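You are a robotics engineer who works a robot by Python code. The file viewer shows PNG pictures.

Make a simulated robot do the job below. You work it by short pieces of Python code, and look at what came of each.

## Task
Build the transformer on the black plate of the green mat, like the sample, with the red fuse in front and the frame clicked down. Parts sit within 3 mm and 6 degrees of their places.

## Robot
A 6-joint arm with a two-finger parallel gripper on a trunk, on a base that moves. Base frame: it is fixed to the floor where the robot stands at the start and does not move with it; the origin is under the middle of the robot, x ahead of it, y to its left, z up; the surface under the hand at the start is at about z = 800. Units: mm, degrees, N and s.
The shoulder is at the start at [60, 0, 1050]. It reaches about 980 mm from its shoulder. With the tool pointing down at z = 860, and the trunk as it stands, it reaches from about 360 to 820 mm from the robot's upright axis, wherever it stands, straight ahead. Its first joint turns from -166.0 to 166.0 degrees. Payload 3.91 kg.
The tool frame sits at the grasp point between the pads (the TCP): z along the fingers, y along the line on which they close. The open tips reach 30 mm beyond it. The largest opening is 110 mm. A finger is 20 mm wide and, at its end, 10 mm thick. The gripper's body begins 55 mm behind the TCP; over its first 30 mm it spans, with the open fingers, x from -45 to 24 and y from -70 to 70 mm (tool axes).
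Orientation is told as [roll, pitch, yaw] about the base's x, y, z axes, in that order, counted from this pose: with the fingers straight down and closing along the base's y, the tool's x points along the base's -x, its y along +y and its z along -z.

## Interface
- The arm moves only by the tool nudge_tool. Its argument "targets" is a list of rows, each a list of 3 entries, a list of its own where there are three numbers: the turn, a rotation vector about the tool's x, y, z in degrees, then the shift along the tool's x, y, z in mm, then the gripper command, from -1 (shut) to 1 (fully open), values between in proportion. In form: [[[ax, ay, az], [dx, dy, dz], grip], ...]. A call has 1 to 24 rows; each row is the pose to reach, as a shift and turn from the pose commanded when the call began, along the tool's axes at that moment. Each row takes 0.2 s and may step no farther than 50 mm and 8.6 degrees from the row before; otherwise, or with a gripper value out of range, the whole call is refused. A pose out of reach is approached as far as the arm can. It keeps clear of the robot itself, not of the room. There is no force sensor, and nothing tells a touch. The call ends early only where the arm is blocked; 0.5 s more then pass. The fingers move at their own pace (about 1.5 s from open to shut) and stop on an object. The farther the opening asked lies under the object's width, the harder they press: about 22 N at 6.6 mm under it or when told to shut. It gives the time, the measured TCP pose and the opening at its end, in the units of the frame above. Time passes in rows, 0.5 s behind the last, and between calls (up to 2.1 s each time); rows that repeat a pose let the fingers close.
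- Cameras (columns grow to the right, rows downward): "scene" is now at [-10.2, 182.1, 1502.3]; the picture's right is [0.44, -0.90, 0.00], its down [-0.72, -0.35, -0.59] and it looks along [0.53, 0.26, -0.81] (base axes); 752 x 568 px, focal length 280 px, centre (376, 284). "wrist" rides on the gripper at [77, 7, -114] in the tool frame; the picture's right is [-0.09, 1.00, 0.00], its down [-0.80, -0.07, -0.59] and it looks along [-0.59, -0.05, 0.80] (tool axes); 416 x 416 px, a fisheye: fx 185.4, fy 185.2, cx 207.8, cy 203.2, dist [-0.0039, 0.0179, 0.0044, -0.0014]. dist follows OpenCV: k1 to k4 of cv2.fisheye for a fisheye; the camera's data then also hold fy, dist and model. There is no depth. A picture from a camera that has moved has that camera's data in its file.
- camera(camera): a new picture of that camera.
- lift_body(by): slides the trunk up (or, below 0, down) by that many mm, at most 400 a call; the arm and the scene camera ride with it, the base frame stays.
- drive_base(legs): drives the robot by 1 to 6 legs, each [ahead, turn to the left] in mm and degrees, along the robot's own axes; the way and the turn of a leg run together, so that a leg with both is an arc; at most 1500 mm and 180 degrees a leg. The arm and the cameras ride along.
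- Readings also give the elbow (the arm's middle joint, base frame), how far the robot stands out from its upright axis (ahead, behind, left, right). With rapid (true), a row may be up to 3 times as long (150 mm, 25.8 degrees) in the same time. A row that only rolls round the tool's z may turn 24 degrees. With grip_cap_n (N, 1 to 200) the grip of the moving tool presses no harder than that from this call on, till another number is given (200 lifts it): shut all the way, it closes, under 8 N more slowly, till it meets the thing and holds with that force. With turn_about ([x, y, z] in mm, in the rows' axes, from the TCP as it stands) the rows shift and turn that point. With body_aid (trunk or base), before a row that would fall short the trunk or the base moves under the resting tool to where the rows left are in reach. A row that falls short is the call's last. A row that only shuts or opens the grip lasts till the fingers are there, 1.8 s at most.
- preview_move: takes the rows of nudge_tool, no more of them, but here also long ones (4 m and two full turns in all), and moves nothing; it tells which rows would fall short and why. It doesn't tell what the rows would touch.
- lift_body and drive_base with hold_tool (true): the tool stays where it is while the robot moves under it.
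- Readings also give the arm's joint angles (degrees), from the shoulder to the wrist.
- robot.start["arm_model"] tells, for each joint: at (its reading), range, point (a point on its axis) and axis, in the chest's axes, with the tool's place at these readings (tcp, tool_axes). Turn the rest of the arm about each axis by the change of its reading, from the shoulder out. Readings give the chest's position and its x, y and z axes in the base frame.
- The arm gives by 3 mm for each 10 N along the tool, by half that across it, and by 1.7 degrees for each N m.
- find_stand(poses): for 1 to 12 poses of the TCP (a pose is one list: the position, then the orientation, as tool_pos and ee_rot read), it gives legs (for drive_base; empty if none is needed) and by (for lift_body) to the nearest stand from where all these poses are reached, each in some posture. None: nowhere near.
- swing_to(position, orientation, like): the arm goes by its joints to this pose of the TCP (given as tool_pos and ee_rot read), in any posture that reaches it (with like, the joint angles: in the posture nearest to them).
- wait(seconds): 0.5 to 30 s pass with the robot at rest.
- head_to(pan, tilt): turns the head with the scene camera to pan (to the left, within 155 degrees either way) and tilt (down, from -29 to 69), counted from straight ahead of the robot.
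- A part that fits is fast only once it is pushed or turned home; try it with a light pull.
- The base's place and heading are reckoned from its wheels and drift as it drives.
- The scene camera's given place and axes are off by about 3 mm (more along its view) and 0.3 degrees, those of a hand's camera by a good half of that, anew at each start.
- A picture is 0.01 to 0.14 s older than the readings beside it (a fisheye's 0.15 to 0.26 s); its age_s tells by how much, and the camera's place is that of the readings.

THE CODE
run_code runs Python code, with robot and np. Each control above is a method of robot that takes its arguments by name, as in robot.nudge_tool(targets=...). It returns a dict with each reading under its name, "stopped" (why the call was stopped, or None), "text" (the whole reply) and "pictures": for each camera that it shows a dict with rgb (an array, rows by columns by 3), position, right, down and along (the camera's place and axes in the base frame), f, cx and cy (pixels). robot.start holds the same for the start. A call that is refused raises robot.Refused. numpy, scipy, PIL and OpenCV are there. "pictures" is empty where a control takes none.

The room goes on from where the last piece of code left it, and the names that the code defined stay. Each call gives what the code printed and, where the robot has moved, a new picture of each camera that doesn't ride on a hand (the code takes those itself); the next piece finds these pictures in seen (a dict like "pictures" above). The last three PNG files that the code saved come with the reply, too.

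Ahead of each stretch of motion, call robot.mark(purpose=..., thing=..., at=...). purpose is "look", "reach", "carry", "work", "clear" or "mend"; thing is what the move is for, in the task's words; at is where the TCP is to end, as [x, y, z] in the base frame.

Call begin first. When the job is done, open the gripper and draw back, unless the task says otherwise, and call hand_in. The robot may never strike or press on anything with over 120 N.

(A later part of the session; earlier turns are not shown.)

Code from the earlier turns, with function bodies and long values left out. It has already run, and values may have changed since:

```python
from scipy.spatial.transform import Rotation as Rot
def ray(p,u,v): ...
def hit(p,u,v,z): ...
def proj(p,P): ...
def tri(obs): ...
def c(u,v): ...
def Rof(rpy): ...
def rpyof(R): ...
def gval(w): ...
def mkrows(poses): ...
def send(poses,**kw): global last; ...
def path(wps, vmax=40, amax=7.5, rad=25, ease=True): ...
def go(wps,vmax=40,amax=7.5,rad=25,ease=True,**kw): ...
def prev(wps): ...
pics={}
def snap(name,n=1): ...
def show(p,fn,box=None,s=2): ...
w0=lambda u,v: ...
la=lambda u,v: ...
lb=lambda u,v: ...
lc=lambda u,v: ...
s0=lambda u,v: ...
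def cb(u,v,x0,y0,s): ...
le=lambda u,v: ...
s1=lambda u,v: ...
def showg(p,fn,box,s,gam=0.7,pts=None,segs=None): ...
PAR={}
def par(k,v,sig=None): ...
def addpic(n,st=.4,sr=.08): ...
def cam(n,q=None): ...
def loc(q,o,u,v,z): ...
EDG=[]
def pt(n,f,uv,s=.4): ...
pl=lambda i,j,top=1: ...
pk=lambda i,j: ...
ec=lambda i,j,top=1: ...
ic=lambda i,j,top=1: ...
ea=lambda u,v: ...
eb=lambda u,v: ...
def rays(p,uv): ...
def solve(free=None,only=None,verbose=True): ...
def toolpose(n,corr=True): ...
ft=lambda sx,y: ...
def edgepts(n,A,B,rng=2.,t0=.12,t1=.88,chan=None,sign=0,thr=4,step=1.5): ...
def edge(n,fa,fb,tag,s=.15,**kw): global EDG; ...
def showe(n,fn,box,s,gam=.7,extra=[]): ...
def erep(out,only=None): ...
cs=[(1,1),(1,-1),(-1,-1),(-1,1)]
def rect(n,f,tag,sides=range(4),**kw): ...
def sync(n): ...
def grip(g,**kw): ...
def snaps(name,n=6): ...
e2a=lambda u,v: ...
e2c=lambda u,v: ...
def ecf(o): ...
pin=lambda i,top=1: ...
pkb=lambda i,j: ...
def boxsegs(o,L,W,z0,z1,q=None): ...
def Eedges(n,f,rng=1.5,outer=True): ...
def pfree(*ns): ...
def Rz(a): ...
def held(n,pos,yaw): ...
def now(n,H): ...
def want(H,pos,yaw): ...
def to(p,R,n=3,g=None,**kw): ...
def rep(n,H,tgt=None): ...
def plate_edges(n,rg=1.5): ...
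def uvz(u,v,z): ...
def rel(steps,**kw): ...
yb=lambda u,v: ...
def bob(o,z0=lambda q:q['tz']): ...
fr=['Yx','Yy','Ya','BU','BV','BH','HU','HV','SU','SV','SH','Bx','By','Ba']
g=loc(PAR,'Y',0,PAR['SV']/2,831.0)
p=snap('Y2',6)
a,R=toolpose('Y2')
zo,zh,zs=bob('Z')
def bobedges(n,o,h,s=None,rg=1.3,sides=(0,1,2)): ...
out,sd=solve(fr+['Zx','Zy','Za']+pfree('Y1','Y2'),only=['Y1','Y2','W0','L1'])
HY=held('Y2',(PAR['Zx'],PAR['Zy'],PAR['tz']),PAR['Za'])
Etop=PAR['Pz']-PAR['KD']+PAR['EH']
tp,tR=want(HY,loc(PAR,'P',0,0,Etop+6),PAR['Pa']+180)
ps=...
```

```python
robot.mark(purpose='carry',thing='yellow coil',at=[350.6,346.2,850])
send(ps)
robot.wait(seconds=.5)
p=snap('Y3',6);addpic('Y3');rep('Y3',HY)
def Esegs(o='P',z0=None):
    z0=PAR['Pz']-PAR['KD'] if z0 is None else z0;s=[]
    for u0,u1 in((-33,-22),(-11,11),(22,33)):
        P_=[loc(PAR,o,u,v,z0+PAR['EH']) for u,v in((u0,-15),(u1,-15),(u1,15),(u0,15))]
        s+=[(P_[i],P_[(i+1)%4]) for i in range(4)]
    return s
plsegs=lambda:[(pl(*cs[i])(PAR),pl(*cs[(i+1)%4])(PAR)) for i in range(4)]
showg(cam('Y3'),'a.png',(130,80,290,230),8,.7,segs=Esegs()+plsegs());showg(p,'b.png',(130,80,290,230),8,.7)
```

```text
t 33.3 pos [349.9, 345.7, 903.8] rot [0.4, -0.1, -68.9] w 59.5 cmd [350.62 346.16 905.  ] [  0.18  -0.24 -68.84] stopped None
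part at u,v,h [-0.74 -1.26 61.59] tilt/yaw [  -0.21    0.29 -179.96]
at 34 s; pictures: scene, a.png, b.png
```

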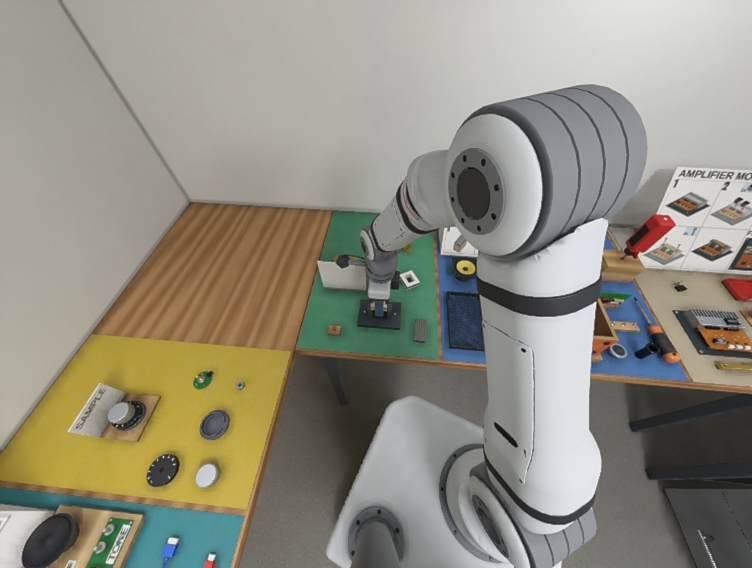

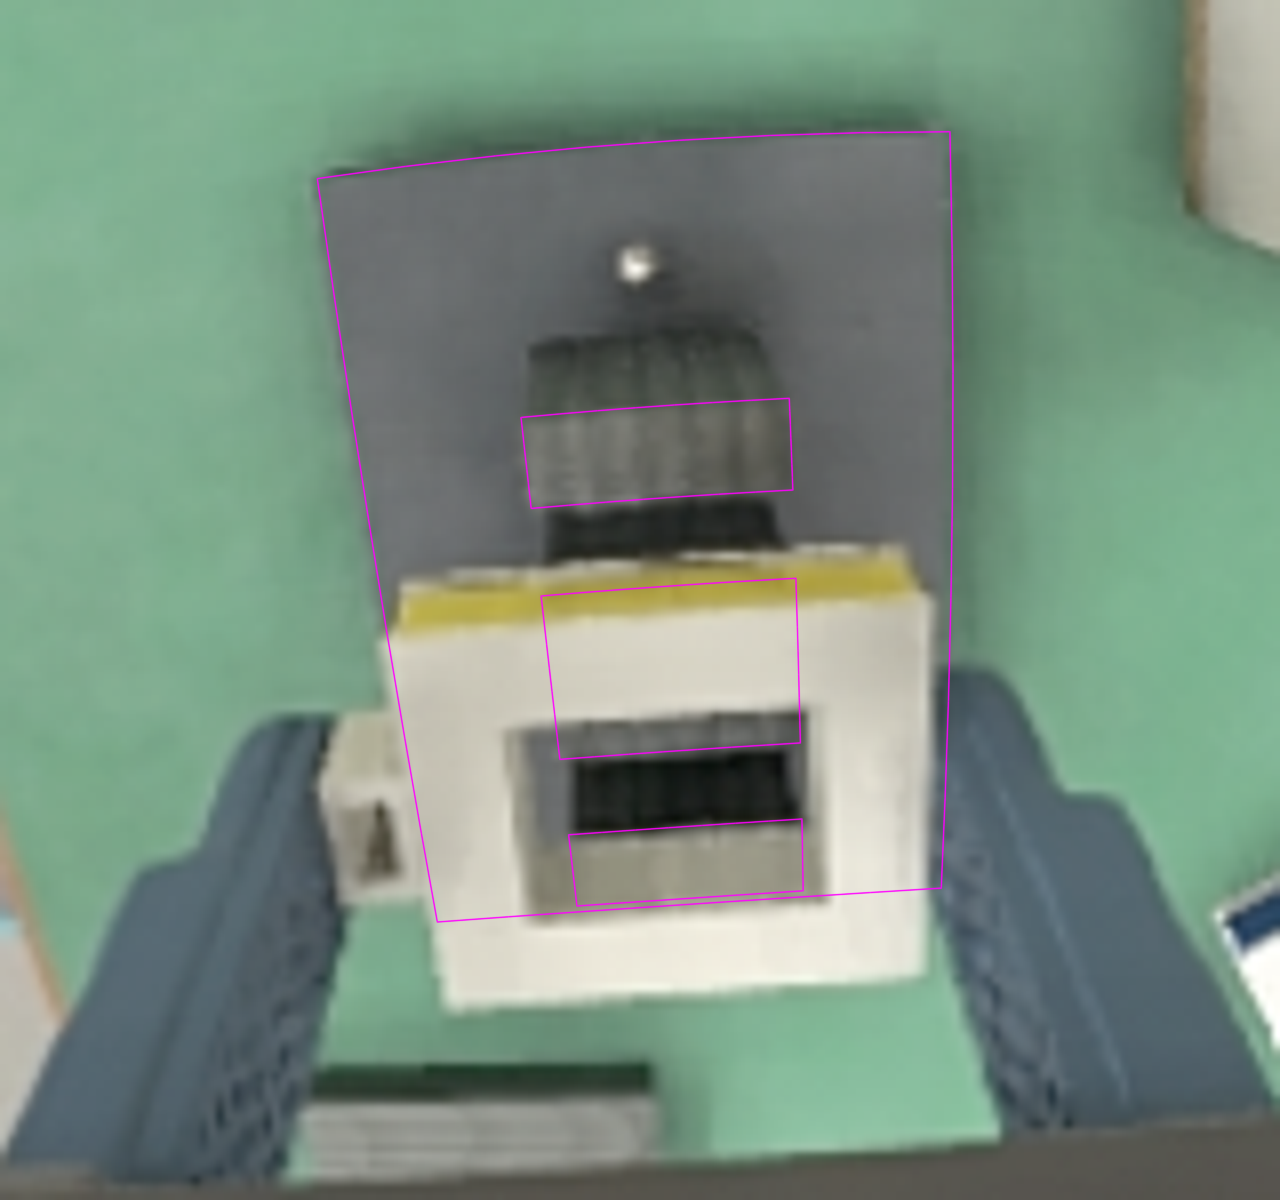

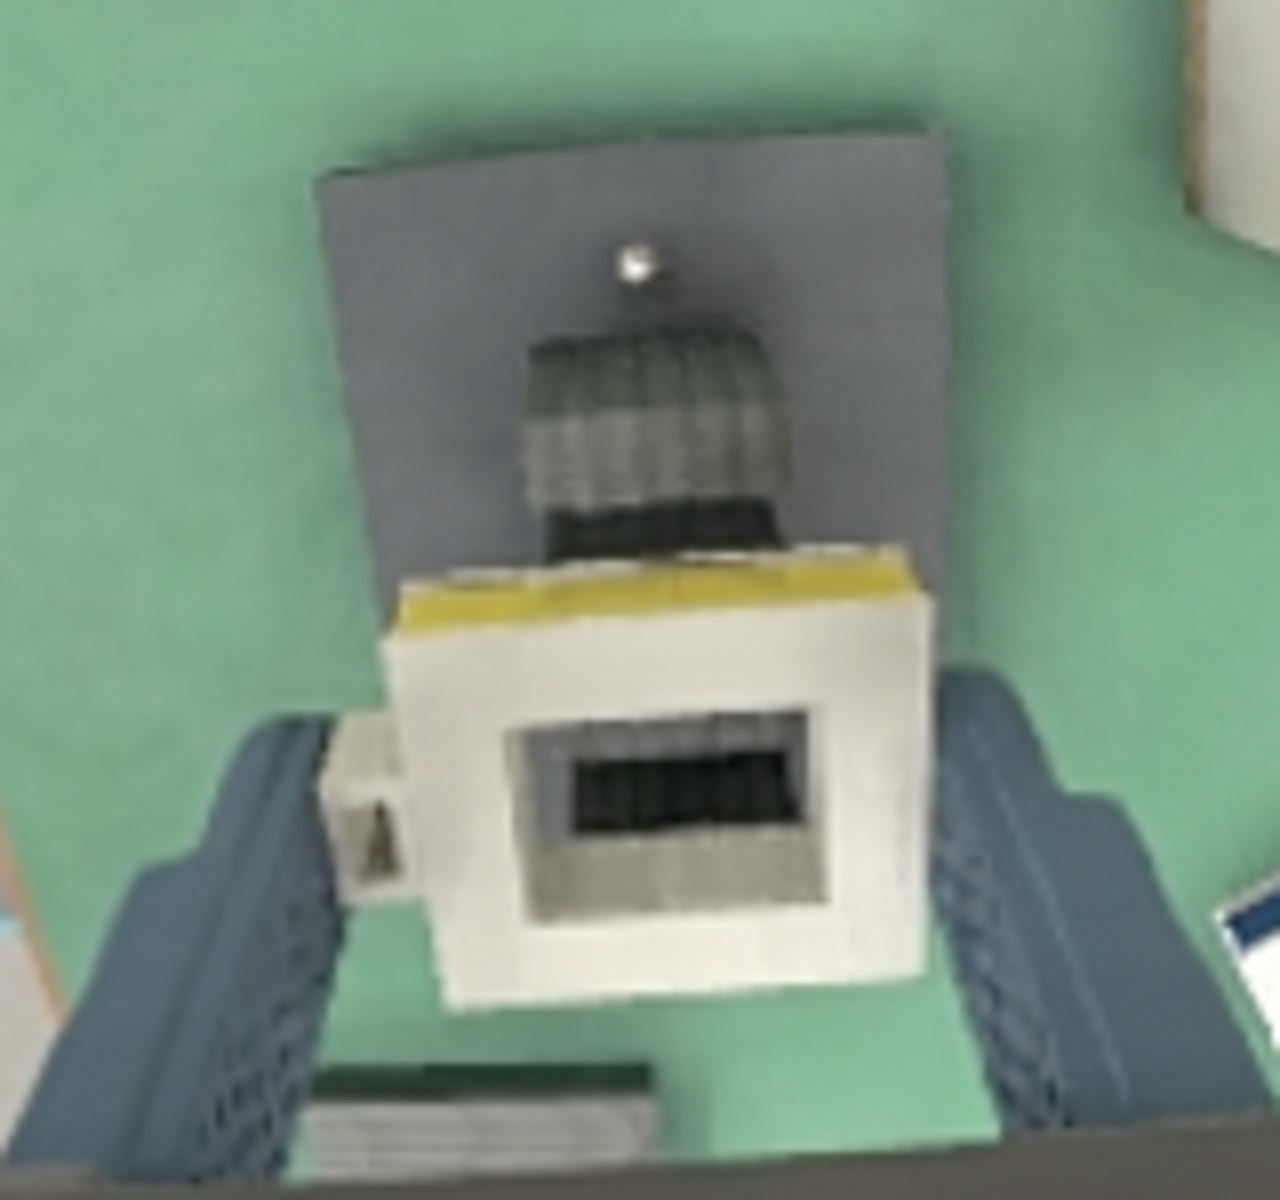

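```python
for k in 'xya':par('C'+k,PAR['P'+k])
par('Cz',PAR['Pz']-PAR['KD'],.3)
def cc(i,j,top=1,w='EL'):return lambda q:loc(q,'C',i*q[w]/2,j*q['ET']/2,q['Cz']+top*q['EH'])
def side_edges(n,rg=1.3,t1=.5):
    edge(n,pl(-1,-1),pl(1,-1),'plF',t0=.04,t1=t1,rng=rg,chan=(-1,2,-1));edge(n,pl(-1,1),pl(1,1),'plB',t0=.04,t1=t1,rng=rg,chan=(-1,2,-1))
    edge(n,pl(-1,-1),pl(-1,1),'plL',rng=rg,chan=(1,0,1))
def Cedges(n,rg=1.3):
    edge(n,cc(-1,-1),cc(-1,1),'CL',rng=rg,chan=(1,1,1));edge(n,cc(-1,-1,1,'WW'),cc(-1,1,1,'WW'),'CWL',rng=rg,t0=.15,t1=.85)
    for j in(1,-1):edge(n,cc(-1,j),cc(-1,j,1,'WW'),'Ce%d'%j,rng=rg,chan=(1,0,-1));edge(n,cc(-1,j),cc(-1,j,0),'Cv%d'%j,rng=rg,t0=.1,t1=.8,chan=(0,1,-1))
side_edges('Y3');Cedges('Y3');edge('Y3',cc(1,-1,1,'CW'),cc(1,1,1,'CW'),'CC',rng=1.3,t0=.15,t1=.85)
pt('Y3',pin(-1),cb(637,267,130,80,8),.4)
out,sd=solve(pfree('Y3')+['Cx','Cy','Ca','Cz'],only=['Y3'],verbose=2);erep(out,['Y3'])
# held-part refit in the tool frame
def toolpic(n):
    pics['T'+n]=dict(pics['TOOL']);pics['T'+n]['rgb']=pics[n]['rgb'];return 'T'+n
def heldmodel(H,name,st=.5,sr=.4):
    for k in 'xyz':par(name+'t'+k,0,st);par(name+'r'+k,0,sr)
    def pose(q):return H[0]+[q[name+'t'+k] for k in 'xyz'],Rot.from_rotvec([q[name+'r'+k] for k in 'xyz'],degrees=True).as_matrix()@H[1]
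    def P(q,u,v,z):
        a,R=pose(q);return a+R@np.array([v,-u,z])
    return pose,P,[name+a+k for a in 'tr' for k in 'xyz']
def hbob(P):
    return (lambda i,j,top=1:(lambda q:P(q,i*q['BU']/2,j*q['BV']/2,top*q['BH']))),(lambda i,j,top=1:(lambda q:P(q,i*q['HU']/2,j*q['HV']/2,top*q['BH']))),(lambda i,j,top=1:(lambda q:P(q,i*q['SU']/2,q['BV']/2+(j+1)/2*q['SV'],top*q['SH'])))
pose,P_,fk=heldmodel(HY,'hy');ho,hh,hs=hbob(P_);n=toolpic('Y3')
rect(n,ho,'o',[0,1,2],rng=1.3);rect(n,hh,'h',[0,2],rng=1.3);rect(n,hs,'s',[2,3],rng=1.3);edge(n,ho(1,1),ho(-1,1),'oB2',t0=.74,t1=.95,rng=1.3);rect(n,lambda i,j:hh(i,j,0),'hb',[2],rng=1.3)
out,sd=solve(fk,only=[n]);erep(out,[n]);HY2=pose(PAR)
rep('Y3',HY);rep('Y3',HY2);d=np.array([PAR['Cx']-PAR['Px'],PAR['Cy']-PAR['Py'],0]);print('core u,v',d@uvz(1,0,0),d@uvz(0,1,0),PAR['Ca']-PAR['Pa'])
showe('Y3','a.png',(130,80,290,230),8)
```

```text
rms 0.3675497321662236
Y3.tx=0.26(0.26) Y3.ty=0.20(0.25) Y3.tz=-0.45(0.29) Y3.rx=0.04(0.07) Y3.ry=-0.03(0.07) Y3.rz=-0.00(0.08) Cx=354.75(931.59) Cy=348.12(363.51) Ca=21.32(0.55) Cz=805.71(0.27)
Y3/plF:0.07±0.04 Y3/plB:-0.07±0.11 Y3/plL:0.05±0.14 Y3/CL:-0.11±0.16 Y3/CWL:0.14±0.20 Y3/CC:-0.02±0.12
rms 0.5665255921080363
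hytx=0.11(0.15) hyty=-0.13(0.07) hytz=-0.04(0.21) hyrx=-0.25(0.33) hyry=0.32(0.21) hyrz=-0.21(0.20)
TY3/oR:-0.12±0.16 TY3/oF:0.12±0.20 TY3/oL:-0.13±0.19 TY3/hR:0.02±0.16 TY3/hL:-0.42±0.16 TY3/sL:0.05±0.11 TY3/sB:0.07±0.15 TY3/oB2:-0.06±0.10 TY3/hbL:0.38±0.15
part at u,v,h [-0.91 -0.84 61.1 ] tilt/yaw [  -0.24    0.34 -179.96]
part at u,v,h [-1.02 -0.98 61.14] tilt/yaw [  -0.55    0.58 -179.74]
core u,v 0.1647255030963989 0.0013194370967296767 0.5383800581399854
at 34 s; pictures: a.png
```

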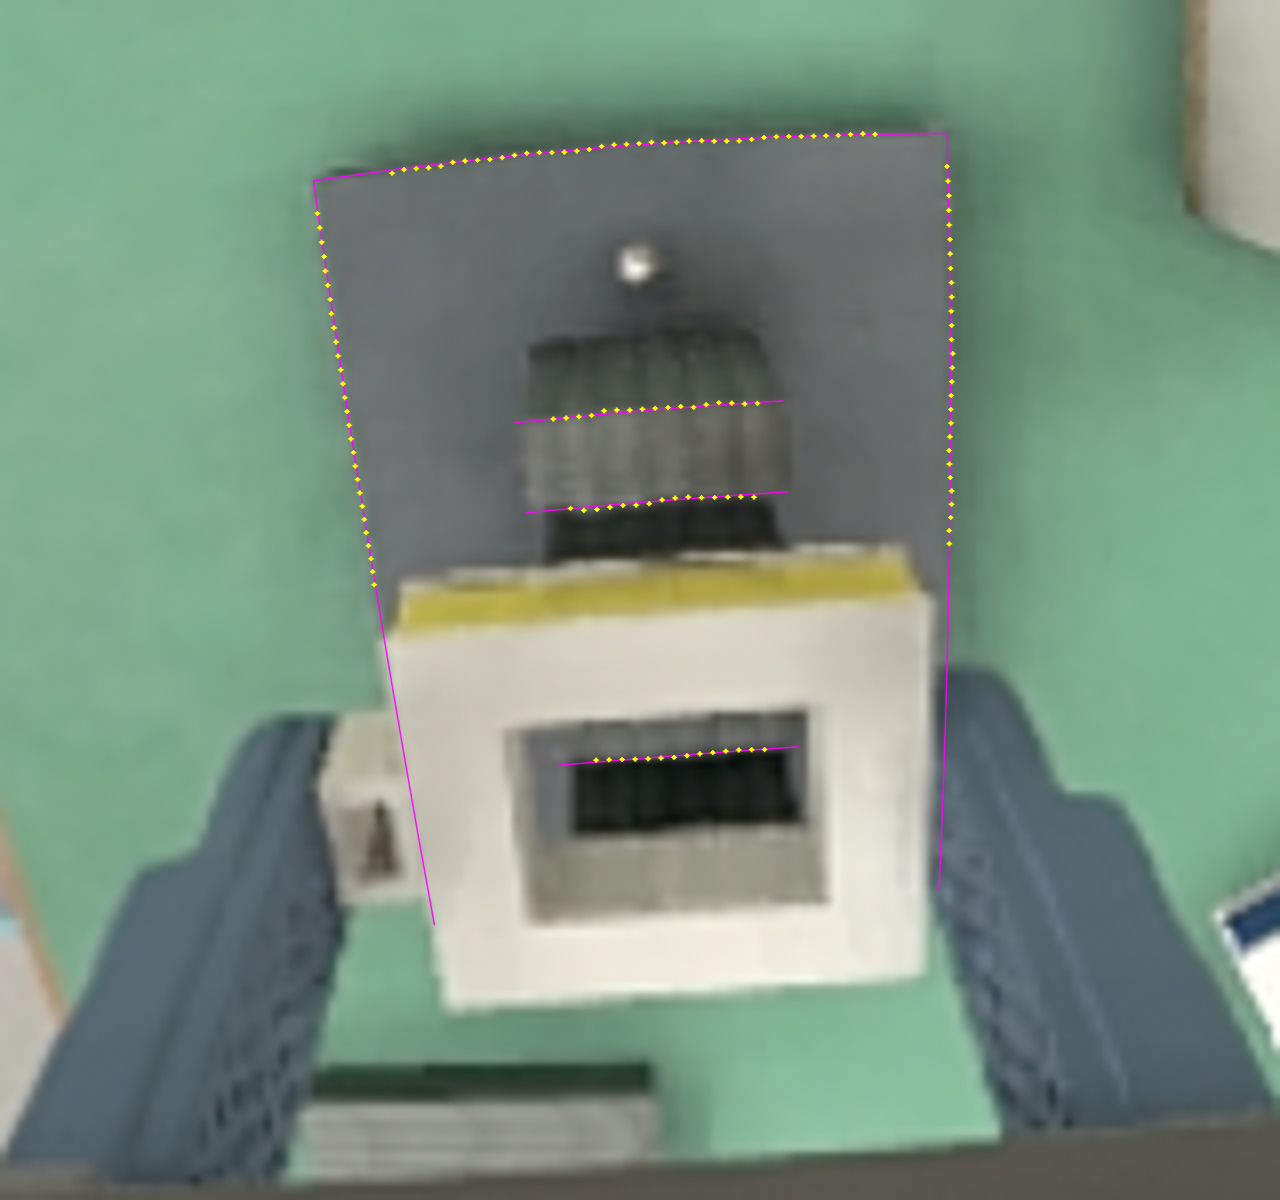

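```python
c0=loc(PAR,'P',.2,.25,0);par('Cx',c0[0],.3);par('Cy',c0[1],.3);par('Ca',PAR['Pa']+.1,.2)
def Cedges(n,rg=1.3):
    edge(n,cc(-1,-1),cc(-1,1),'CL',rng=rg,chan=(1,1,1));edge(n,cc(-1,-1,1,'WW'),cc(-1,1,1,'WW'),'CWL',rng=rg,t0=.15,t1=.85)
    for j in(1,-1):
        edge(n,cc(-1,j),cc(-1,j,1,'WW'),'Ce%d'%j,rng=rg,chan=(.5,.5,-1),thr=1.5,s=.3);edge(n,cc(-1,j),cc(-1,j,0),'Cv%d'%j,rng=rg,t0=.1,t1=.8,chan=(0,0,1),thr=3,s=.2)
Cedges('Y3')
out,sd=solve(pfree('Y3')+['Cx','Cy','Ca','Cz'],only=['Y3']);erep(out,['Y3'])
def corerep():
    d=np.array([PAR['Cx']-PAR['Px'],PAR['Cy']-PAR['Py'],0]);print('core u,v,a,top',np.array([d@uvz(1,0,0),d@uvz(0,1,0),PAR['Ca']-PAR['Pa'],PAR['Cz']+PAR['EH']-PAR['Pz']]))
corerep()
HY=((HY[0]+HY2[0])/2,HY[1]);rep('Y3',HY)
sync('Y3')
to(*want(HY,loc(PAR,'C',0,0,PAR['Cz']+PAR['EH']+2.2),PAR['Ca']+180),n=4)
robot.wait(seconds=.5)
p=snap('Y4',6);addpic('Y4');rep('Y4',HY)
side_edges('Y4',t1=.45);Cedges('Y4');EDG[:]=[e for e in EDG if not(e[0]=='Y4' and e[4]=='CWL')]
out,sd=solve(pfree('Y3','Y4')+['Cx','Cy','Ca','Cz'],only=['Y3','Y4'],verbose=2);erep(out,['Y3','Y4']);rep('Y4',HY);corerep()
showe('Y4','a.png',(130,80,290,230),8,extra=Esegs('C',PAR['Cz']));showg(p,'b.png',(150,120,270,220),11)
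```

```text
rms 0.4568775928945833
Cx=355.05(0.14) Cy=348.28(0.14) Ca=20.91(0.18) Cz=805.77(0.26)
Y3/plF:0.07±0.04 Y3/plB:-0.06±0.11 Y3/plL:0.06±0.14 Y3/CC:-0.02±0.12 Y3/CL:-0.08±0.17 Y3/CWL:0.15±0.23 Y3/Ce1:-0.02±0.18 Y3/Cv1:0.11±0.10 Y3/Ce-1:-0.04±0.27 Y3/Cv-1:-0.23±0.40
core u,v,a,top [ 0.12  0.34  0.14 40.09]
part at u,v,h [-0.95 -0.94 61.06] tilt/yaw [  -0.23    0.36 -179.97]
sync [-1.28  0.33 -1.36] [0.36 0.23 0.03]
t 35.0 pos [352.4, 345.6, 886.1] rot [-0.1, -0.1, -68.9] w 59.5 cmd [351.06 346.13 884.9 ] [  0.18  -0.24 -68.71] stopped None
part at u,v,h [ 0.84  0.65 43.39] tilt/yaw [  -0.08   -0.23 -180.05]
rms 0.4177216740126873
Y3.tx=0.26(0.24) Y3.ty=0.21(0.24) Y3.tz=-0.52(0.27) Y3.rx=0.04(0.07) Y3.ry=-0.04(0.07) Y3.rz=-0.01(0.07) Y4.tx=-0.38(0.23) Y4.ty=0.23(0.23) Y4.tz=-0.98(0.29) Y4.rx=0.06(0.07) Y4.ry=0.03(0.07) Y4.rz=-0.01(0.07) Cx=355.12(0.12) Cy=348.32(0.11) Ca=20.91(0.18) Cz=805.78(0.25)
Y3/plF:0.04±0.04 Y3/plB:-0.08±0.11 Y3/plL:0.06±0.14 Y3/CC:-0.03±0.12 Y3/CL:-0.08±0.17 Y3/CWL:0.15±0.23 Y3/Ce1:0.03±0.18 Y3/Cv1:0.07±0.10 Y3/Ce-1:-0.00±0.27 Y3/Cv-1:-0.27±0.40 Y4/plF:0.12±0.05 Y4/plB:-0.07±0.10 Y4/plL:0.03±0.13 Y4/CL:0.00±0.12 Y4/Ce1:-0.05±0.21 Y4/Cv1:0.07±0.10 Y4/Ce-1:-0.03±0.14 Y4/Cv-1:-0.01±0.24
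part at u,v,h [ 0.33  0.35 42.33] tilt/yaw [  -0.14   -0.24 -180.06]
core u,v,a,top [ 0.11  0.42  0.13 40.1 ]
at 35 s; pictures: scene, a.png, b.png
```

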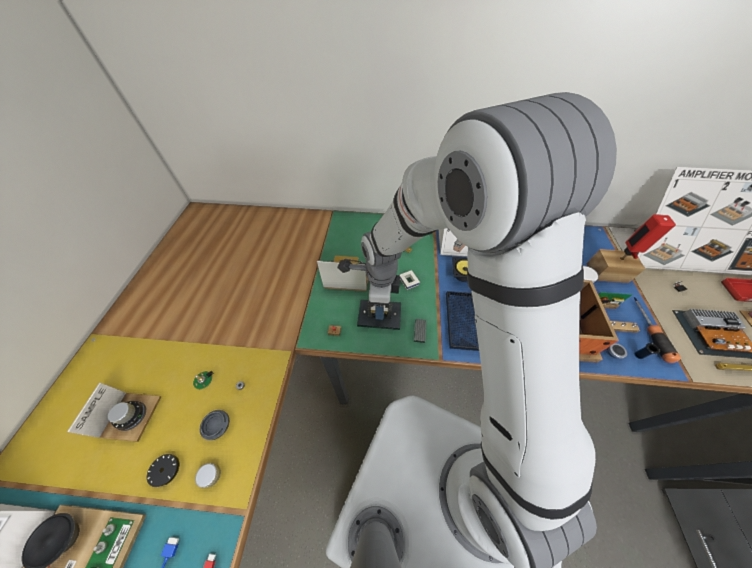

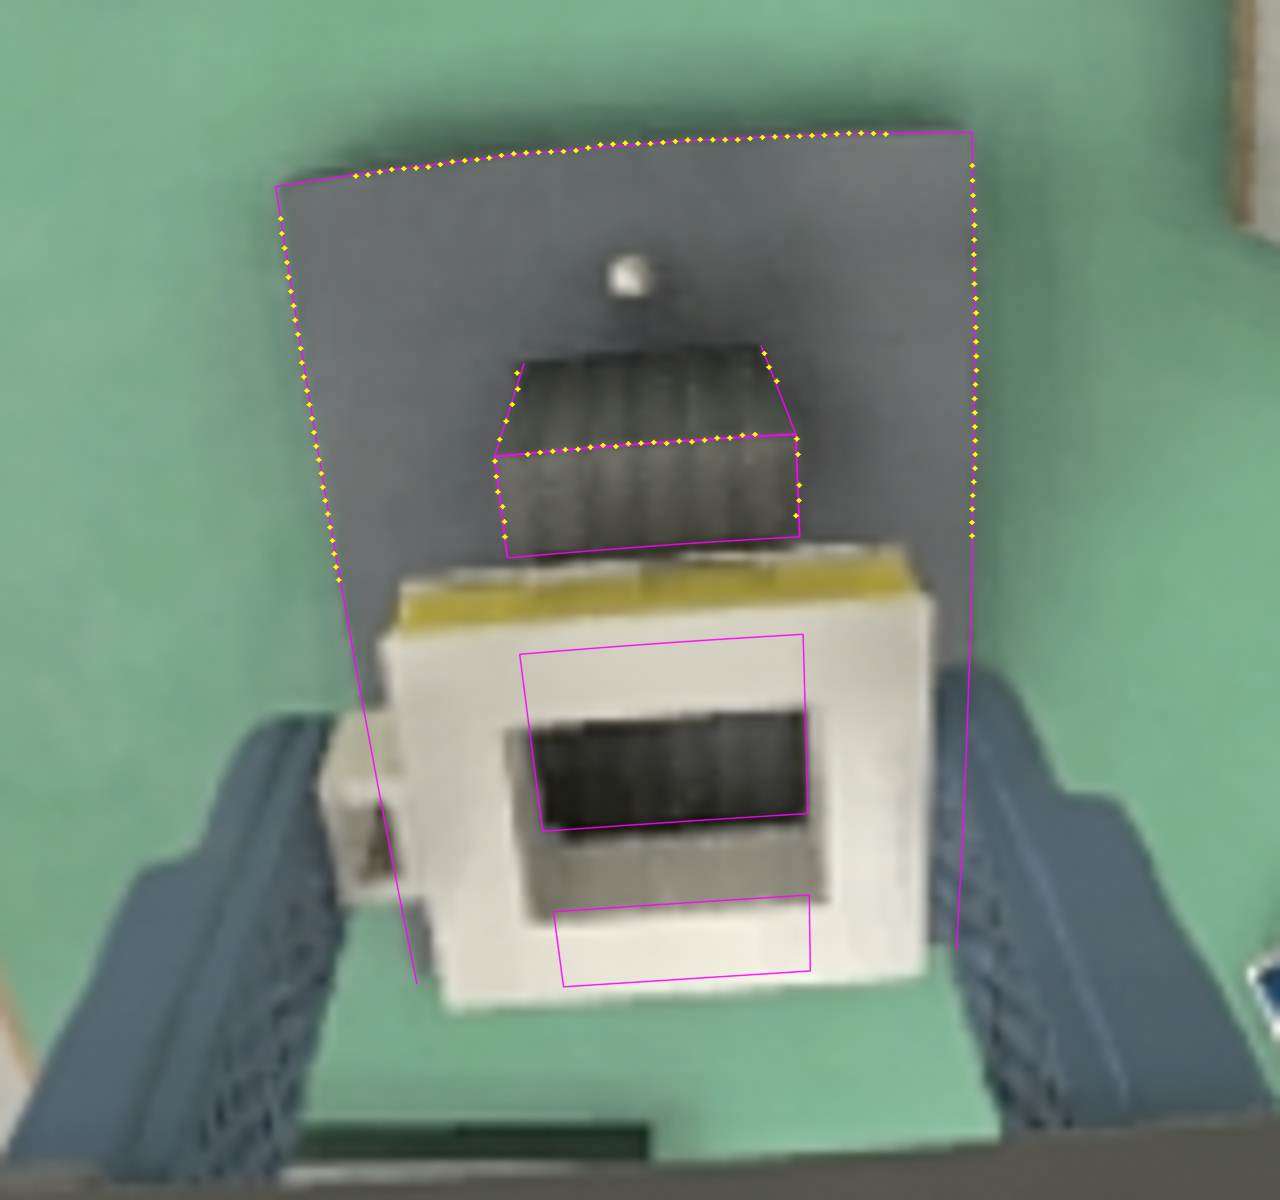

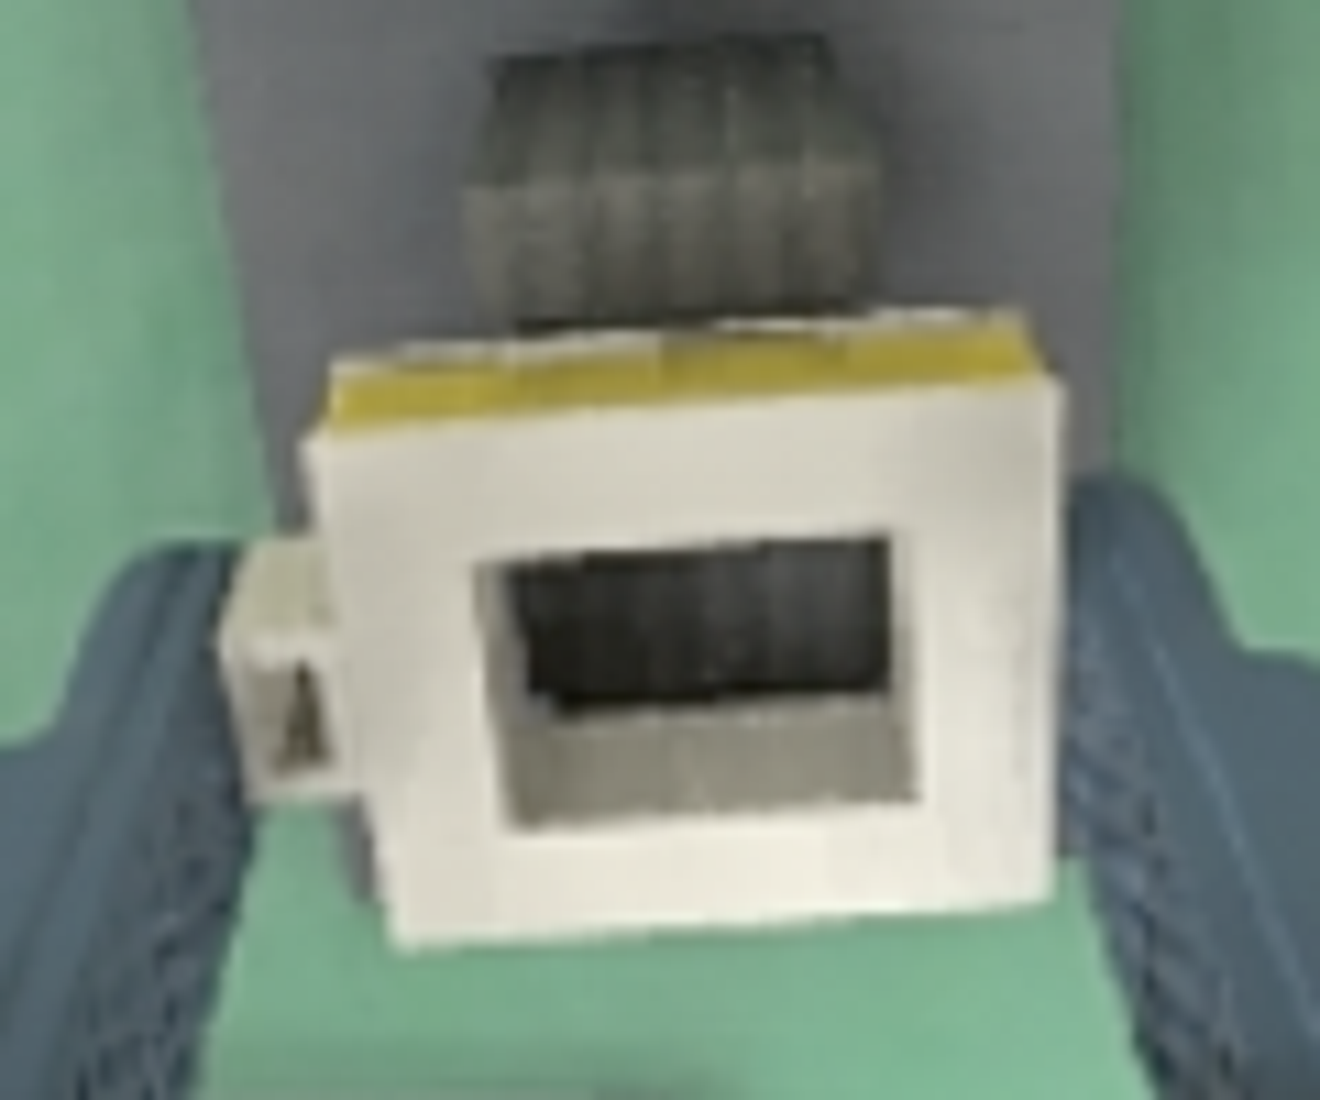

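```python
sync('Y4')
rel([(-.2,.05,-1.5),(-.2,.05,-4.5),(-.2,.05,-8)])
p=snap('Y5',6);addpic('Y5');rep('Y5',HY)
side_edges('Y5',t1=.45)
out,sd=solve(pfree('Y5'),only=['Y5'],verbose=2);rep('Y5',HY)
showg(p,'b.png',(150,120,270,220),11)
```

```text
sync [ 0.24 -0.2   0.06] [-0.24  0.14 -0.2 ]
t 36.3 pos [350.6, 344.5, 877.5] rot [-0.1, -0.2, -68.9] w 59.5 cmd [351.28 346.13 876.97] [ -0.05  -0.1  -68.9 ] stopped None
part at u,v,h [ 1.25 -0.51 35.93] tilt/yaw [  -0.05   -0.24 -180.09]
rms 0.28870614755906154
Y5.tx=0.27(0.24) Y5.ty=0.86(0.28) Y5.tz=0.30(0.27) Y5.rx=0.07(0.09) Y5.ry=-0.04(0.07) Y5.rz=0.01(0.07)
part at u,v,h [ 0.4   0.22 36.15] tilt/yaw [  -0.11   -0.18 -180.08]
at 36 s; pictures: scene, b.png
```

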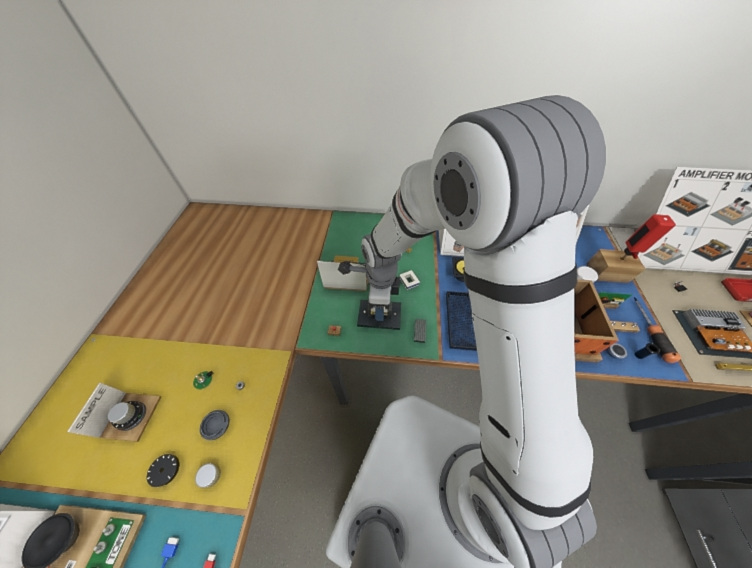

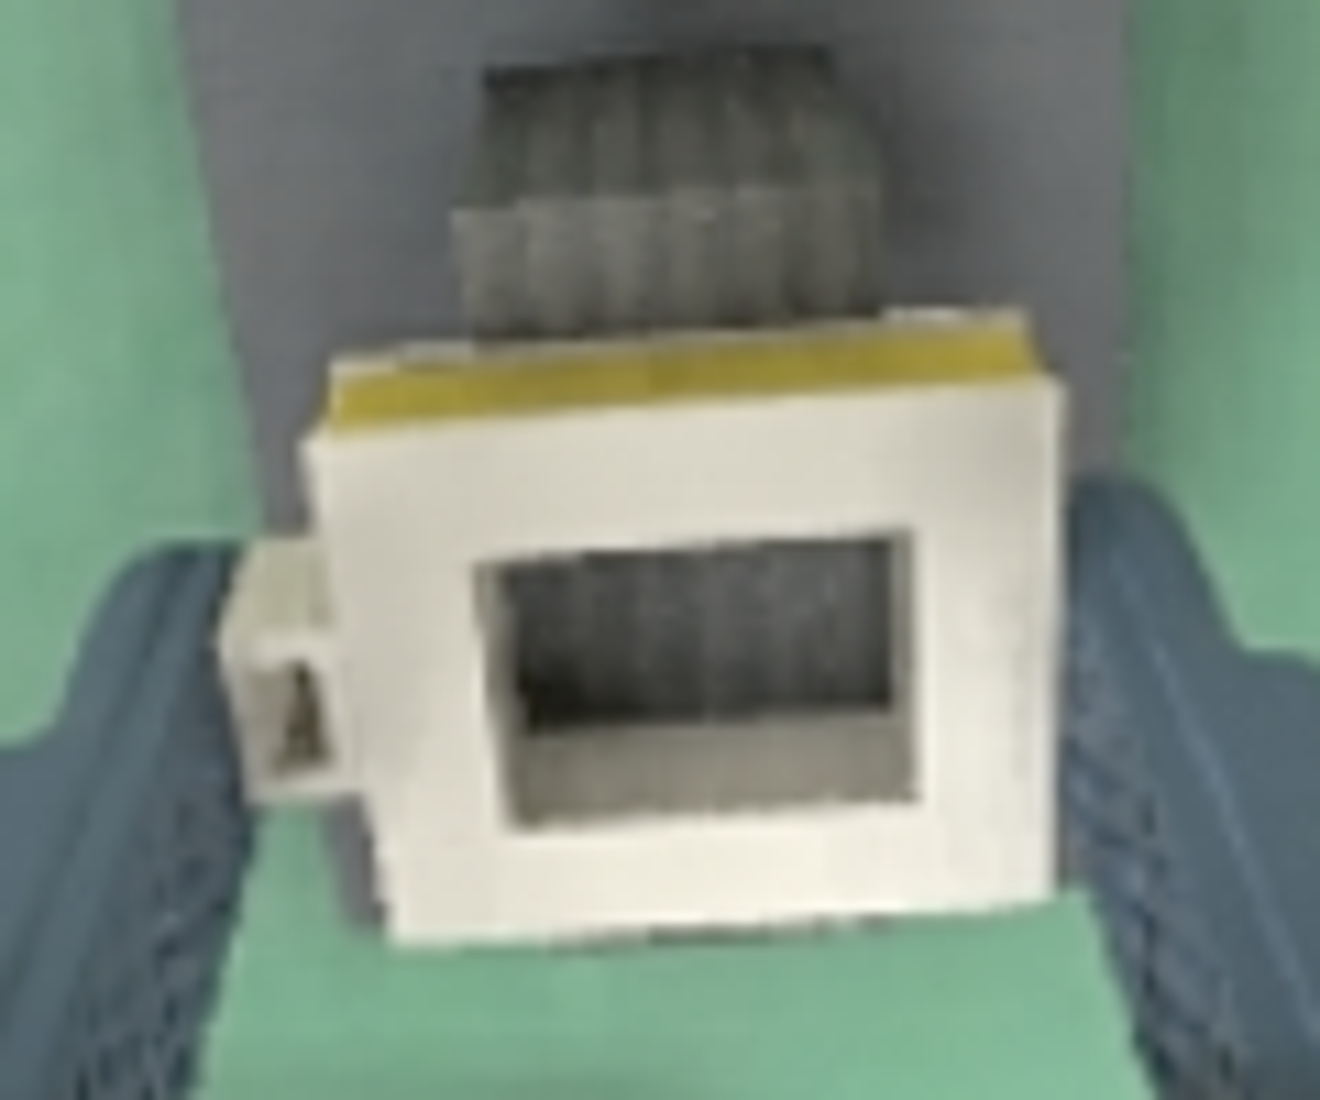

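```python
def addpic(n,st=.6,sr=.07):
    for k in 'xyz':par(n+'.t'+k,0,st);par(n+'.r'+k,0,sr)
rel([(-.1,.1,-4),(-.1,.1,-11),(-.1,.1,-18),(-.1,.1,-23.5),(-.1,.1,-26.5),(-.1,.1,-27.6)])
p=snap('Y6',6);addpic('Y6');rep('Y6',HY)
side_edges('Y6',rg=1.8,t1=.42);Cedges('Y6',1.6)
out,sd=solve(pfree('Y6'),only=['Y6'],verbose=2);erep(out,['Y6']);rep('Y6',HY)
showg(p,'b.png',(130,90,290,230),8)
```

```text
t 37.8 pos [350.8, 344.8, 850.5] rot [-0.1, -0.2, -68.9] w 59.5 cmd [351.34 346.26 849.37] [ -0.05  -0.1  -68.9 ] stopped None
part at u,v,h [ 1.94 -0.74  7.88] tilt/yaw [  -0.09   -0.29 -180.02]
rms 0.9866433320220327
Y6.tx=0.33(0.18) Y6.ty=0.50(0.33) Y6.tz=0.45(0.18) Y6.rx=0.31(0.14) Y6.ry=-0.05(0.06) Y6.rz=0.00(0.07)
Y6/plF:0.25±0.04 Y6/plB:-0.08±0.07 Y6/plL:0.30±0.23 Y6/CL:-0.43±0.89 Y6/CWL:-0.13±0.37 Y6/Ce1:-0.19±0.09 Y6/Ce-1:0.02±0.10 Y6/Cv-1:0.19±0.69
part at u,v,h [0.87 0.15 7.96] tilt/yaw [  -0.37   -0.14 -180.02]
at 38 s; pictures: scene, b.png
```

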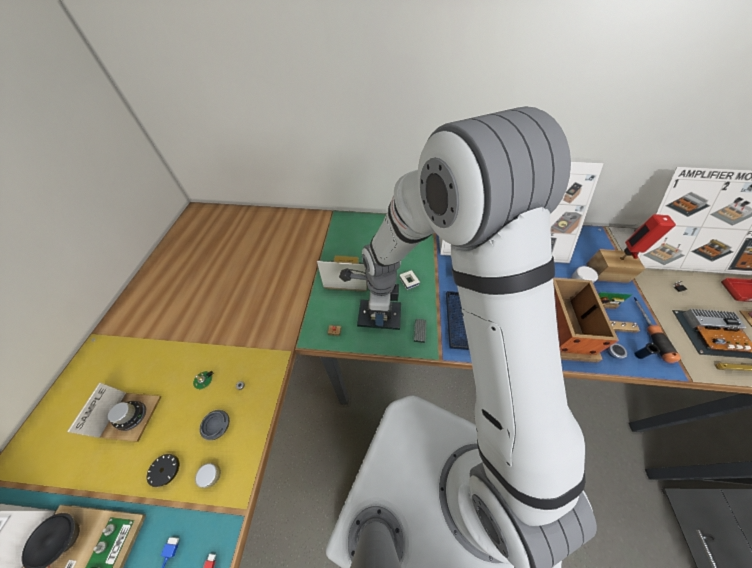

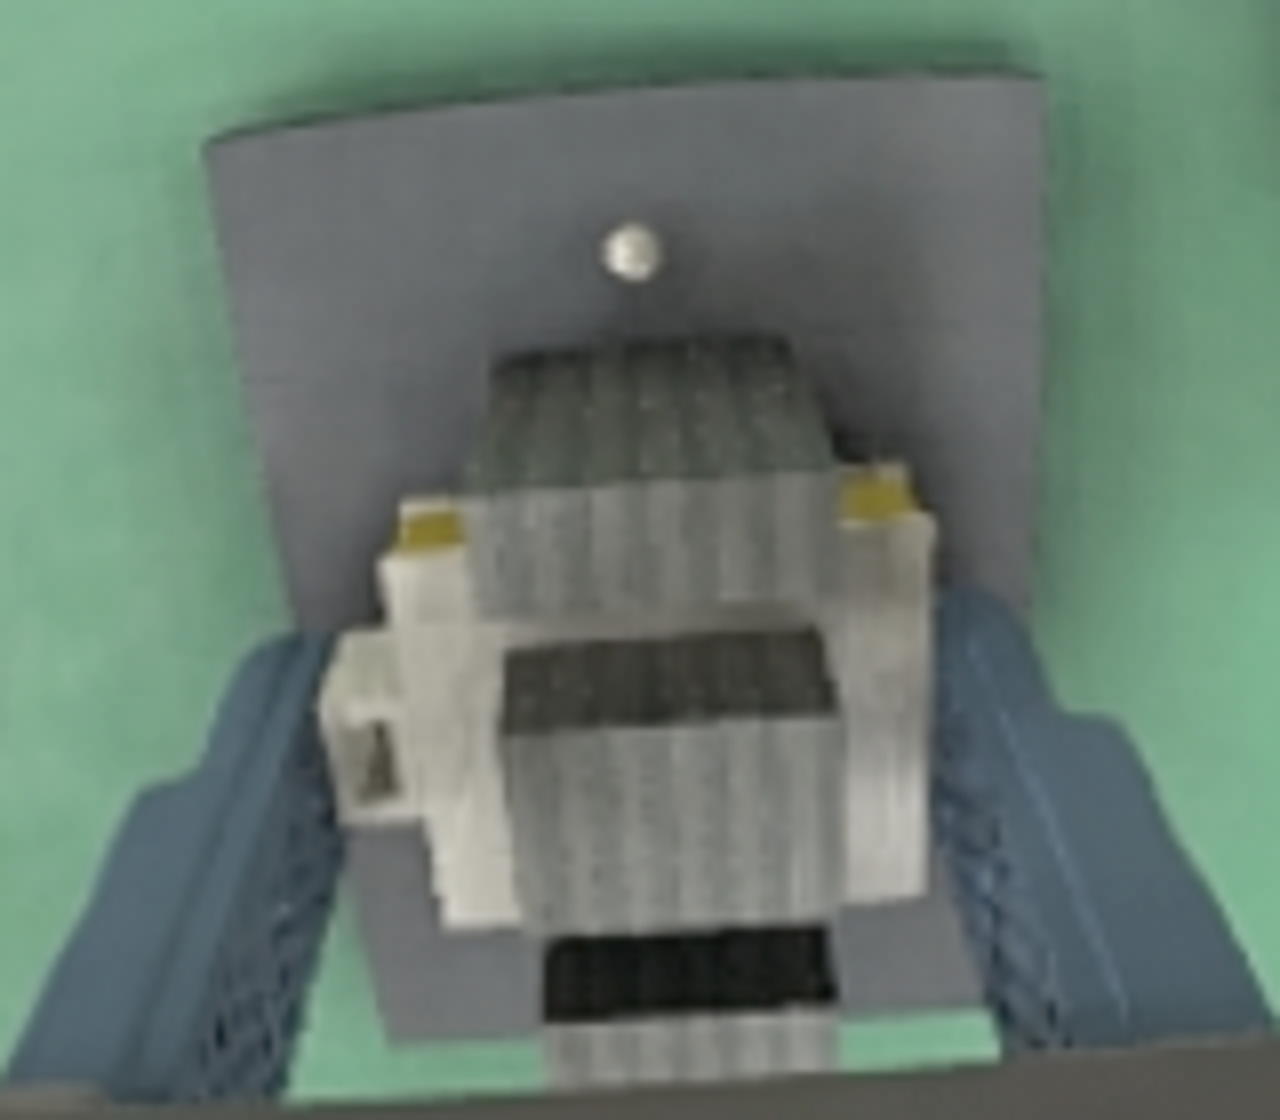

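```python
robot.mark(purpose='clear',thing='yellow coil',at=[351,346,900])
grip(gval(72))
robot.mark(purpose='reach',thing='blue coil',at=[505.7,317,831])
go([((351.3,346.2,910),-68.9,None),((505.7,317,905),-42,gval(68)),((505.7,317,865),-39.2,gval(68))],vmax=35,rad=28)
robot.wait(seconds=.5)
p=snap('B1',6);addpic('B1')
for k in 'xya':par('D'+k,PAR['B'+k])
PAR['Da']-=180
do,dh,_=bob('D')
showg(cam('B1'),'a.png',(0,0,416,260),3,.8,segs=[(do(*cs[i])(PAR),do(*cs[(i+1)%4])(PAR)) for i in range(4)])
for rg in (2.5,1.2):
    rect('B1',do,'o',rng=rg);rect('B1',dh,'h',[0,2],rng=rg);solve(['Dx','Dy','Da'],only=['B1'],verbose=rg<2)
showe('B1','b.png',(150,115,270,215),10,.9)
```

```text
t 38.4 pos [350.9, 344.9, 850.3] rot [-0.1, -0.2, -68.9] w 72.6 cmd [351.34 346.26 849.37] [ -0.05  -0.1  -68.9 ] stopped None
t 40.9 pos [506.8, 317.2, 866.0] rot [-0.2, -0.3, -39.2] w 68.4 cmd [505.7 317.  865. ] [  0.    0.  -39.2] stopped None
rms 0.3011107338725918
Dx=505.42(0.06) Dy=317.03(0.07) Da=-128.81(0.26)
at 41 s; pictures: scene, a.png, b.png
```

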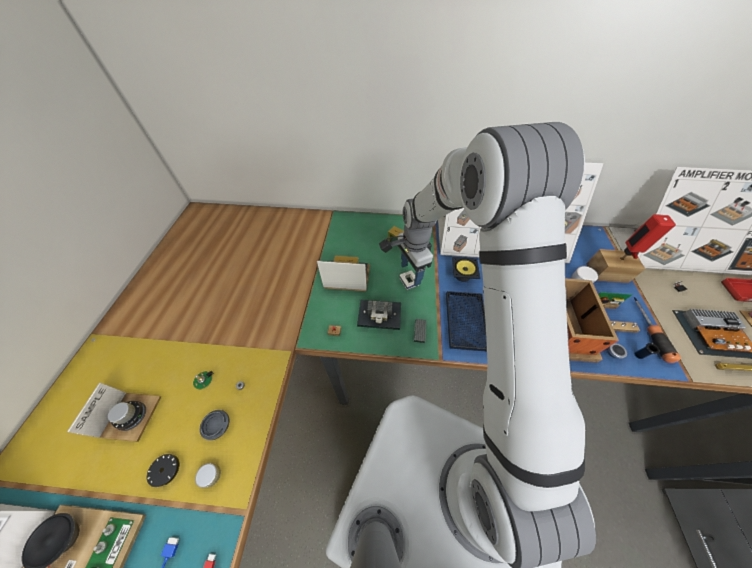

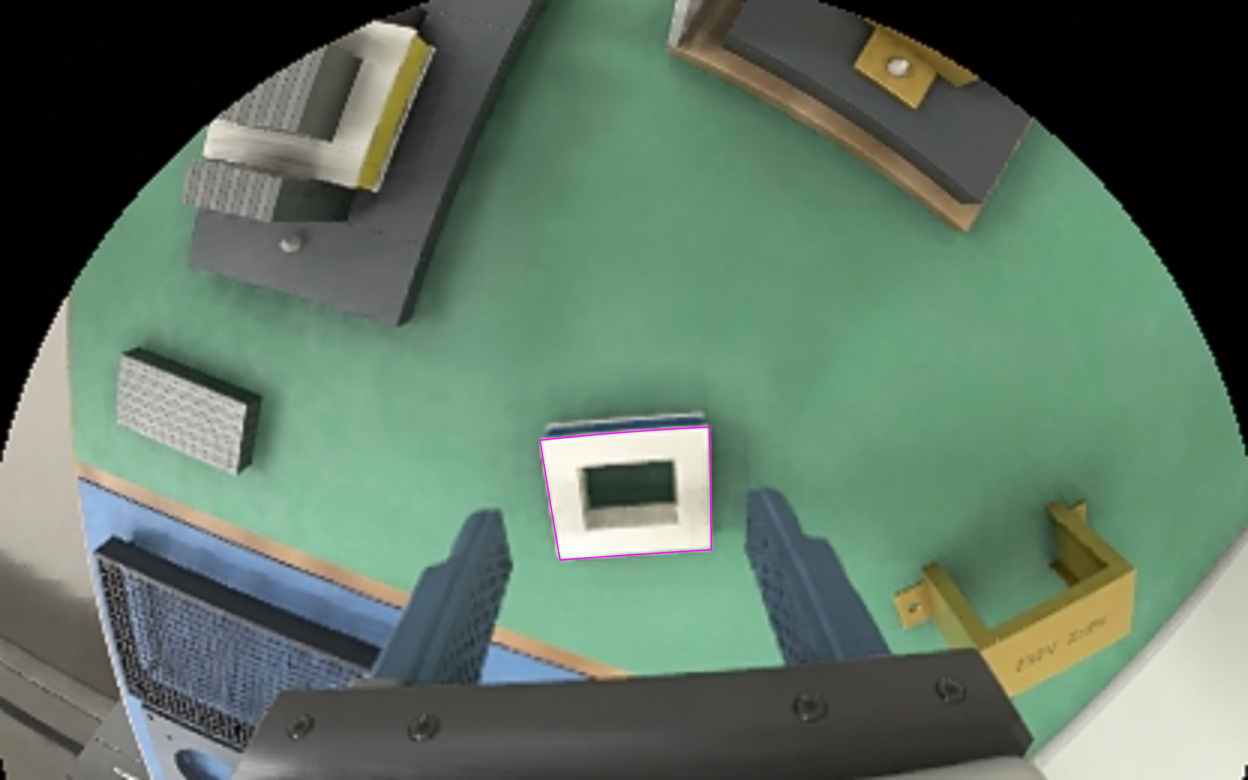

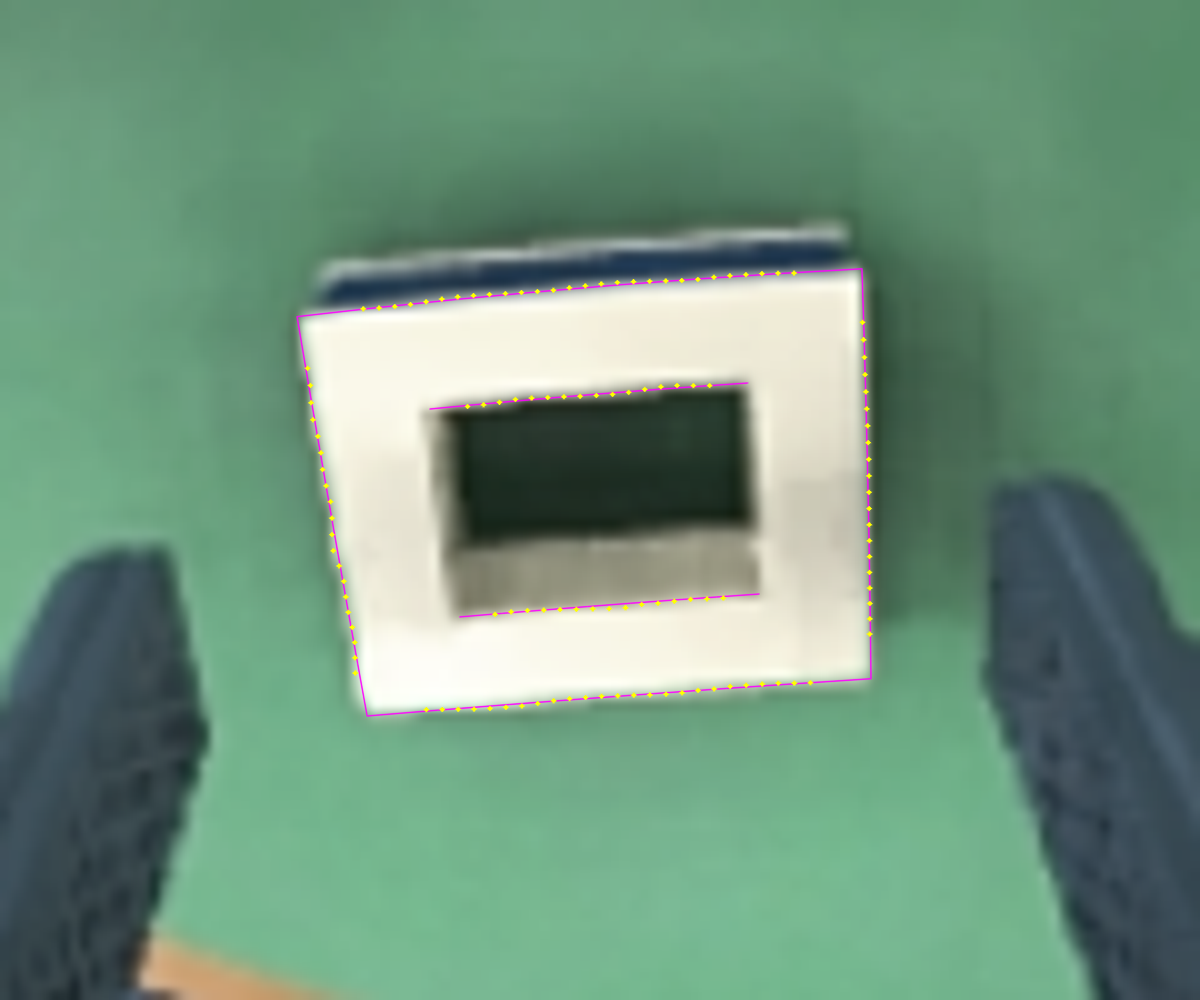

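```python
sync('B1')
g=loc(PAR,'D',0,0,831.0)
go([(g,PAR['Da']+90,gval(62))],vmax=16)
grip(-1)
robot.wait(seconds=.5)
p=snap('B2',6);addpic('B2')
for k in 'xya':par('H'+k,PAR['D'+k])
ho_,hh_,_=bob('H')
for rg in (2.5,1.2):
    rect('B2',ho_,'o',rng=rg);rect('B2',hh_,'h',[0,2],rng=rg);rect('B2',lambda i,j:hh_(i,j,0),'hb',[2],rng=rg);out,sd=solve(['Hx','Hy','Ha']+pfree('B2'),only=['B2'],verbose=2 if rg<2 else 0)
erep(out,['B2']);showe('B2','b.png',(150,125,270,220),11,.9)
HB=held('B2',(PAR['Hx'],PAR['Hy'],PAR['tz']),PAR['Ha']);print(HB[0],Rot.from_matrix(HB[1]).as_euler('xyz',degrees=True))
```

```text
sync [-1.41 -0.27  1.14] [-0.28 -0.23  0.04]
t 42.7 pos [507.7, 317.0, 829.6] rot [-0.1, -0.1, -38.9] w 62.7 cmd [505.42 317.03 831.  ] [  0.     0.   -38.81] stopped None
t 43.8 pos [506.7, 317.3, 831.0] rot [-0.1, -0.1, -38.9] w 50.8 cmd [505.42 317.03 831.  ] [  0.     0.   -38.81] stopped None
rms 0.40570104537654383
Hx=505.93(0.63) Hy=316.92(0.63) Ha=-128.86(0.23) B2.tx=0.00(0.60) B2.ty=0.00(0.60) B2.tz=0.42(0.25) B2.rx=-0.01(0.07) B2.ry=-0.01(0.07) B2.rz=0.00(0.07)
B2/oR:-0.03±0.12 B2/oF:0.04±0.17 B2/oL:0.11±0.16 B2/oB:0.03±0.27 B2/hR:-0.00±0.15 B2/hL:-0.26±0.19 B2/hbL:0.11±0.16
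[ 0.63 -0.06 33.08] [180.    -0.11 -89.93]
at 44 s; pictures: scene, b.png
```

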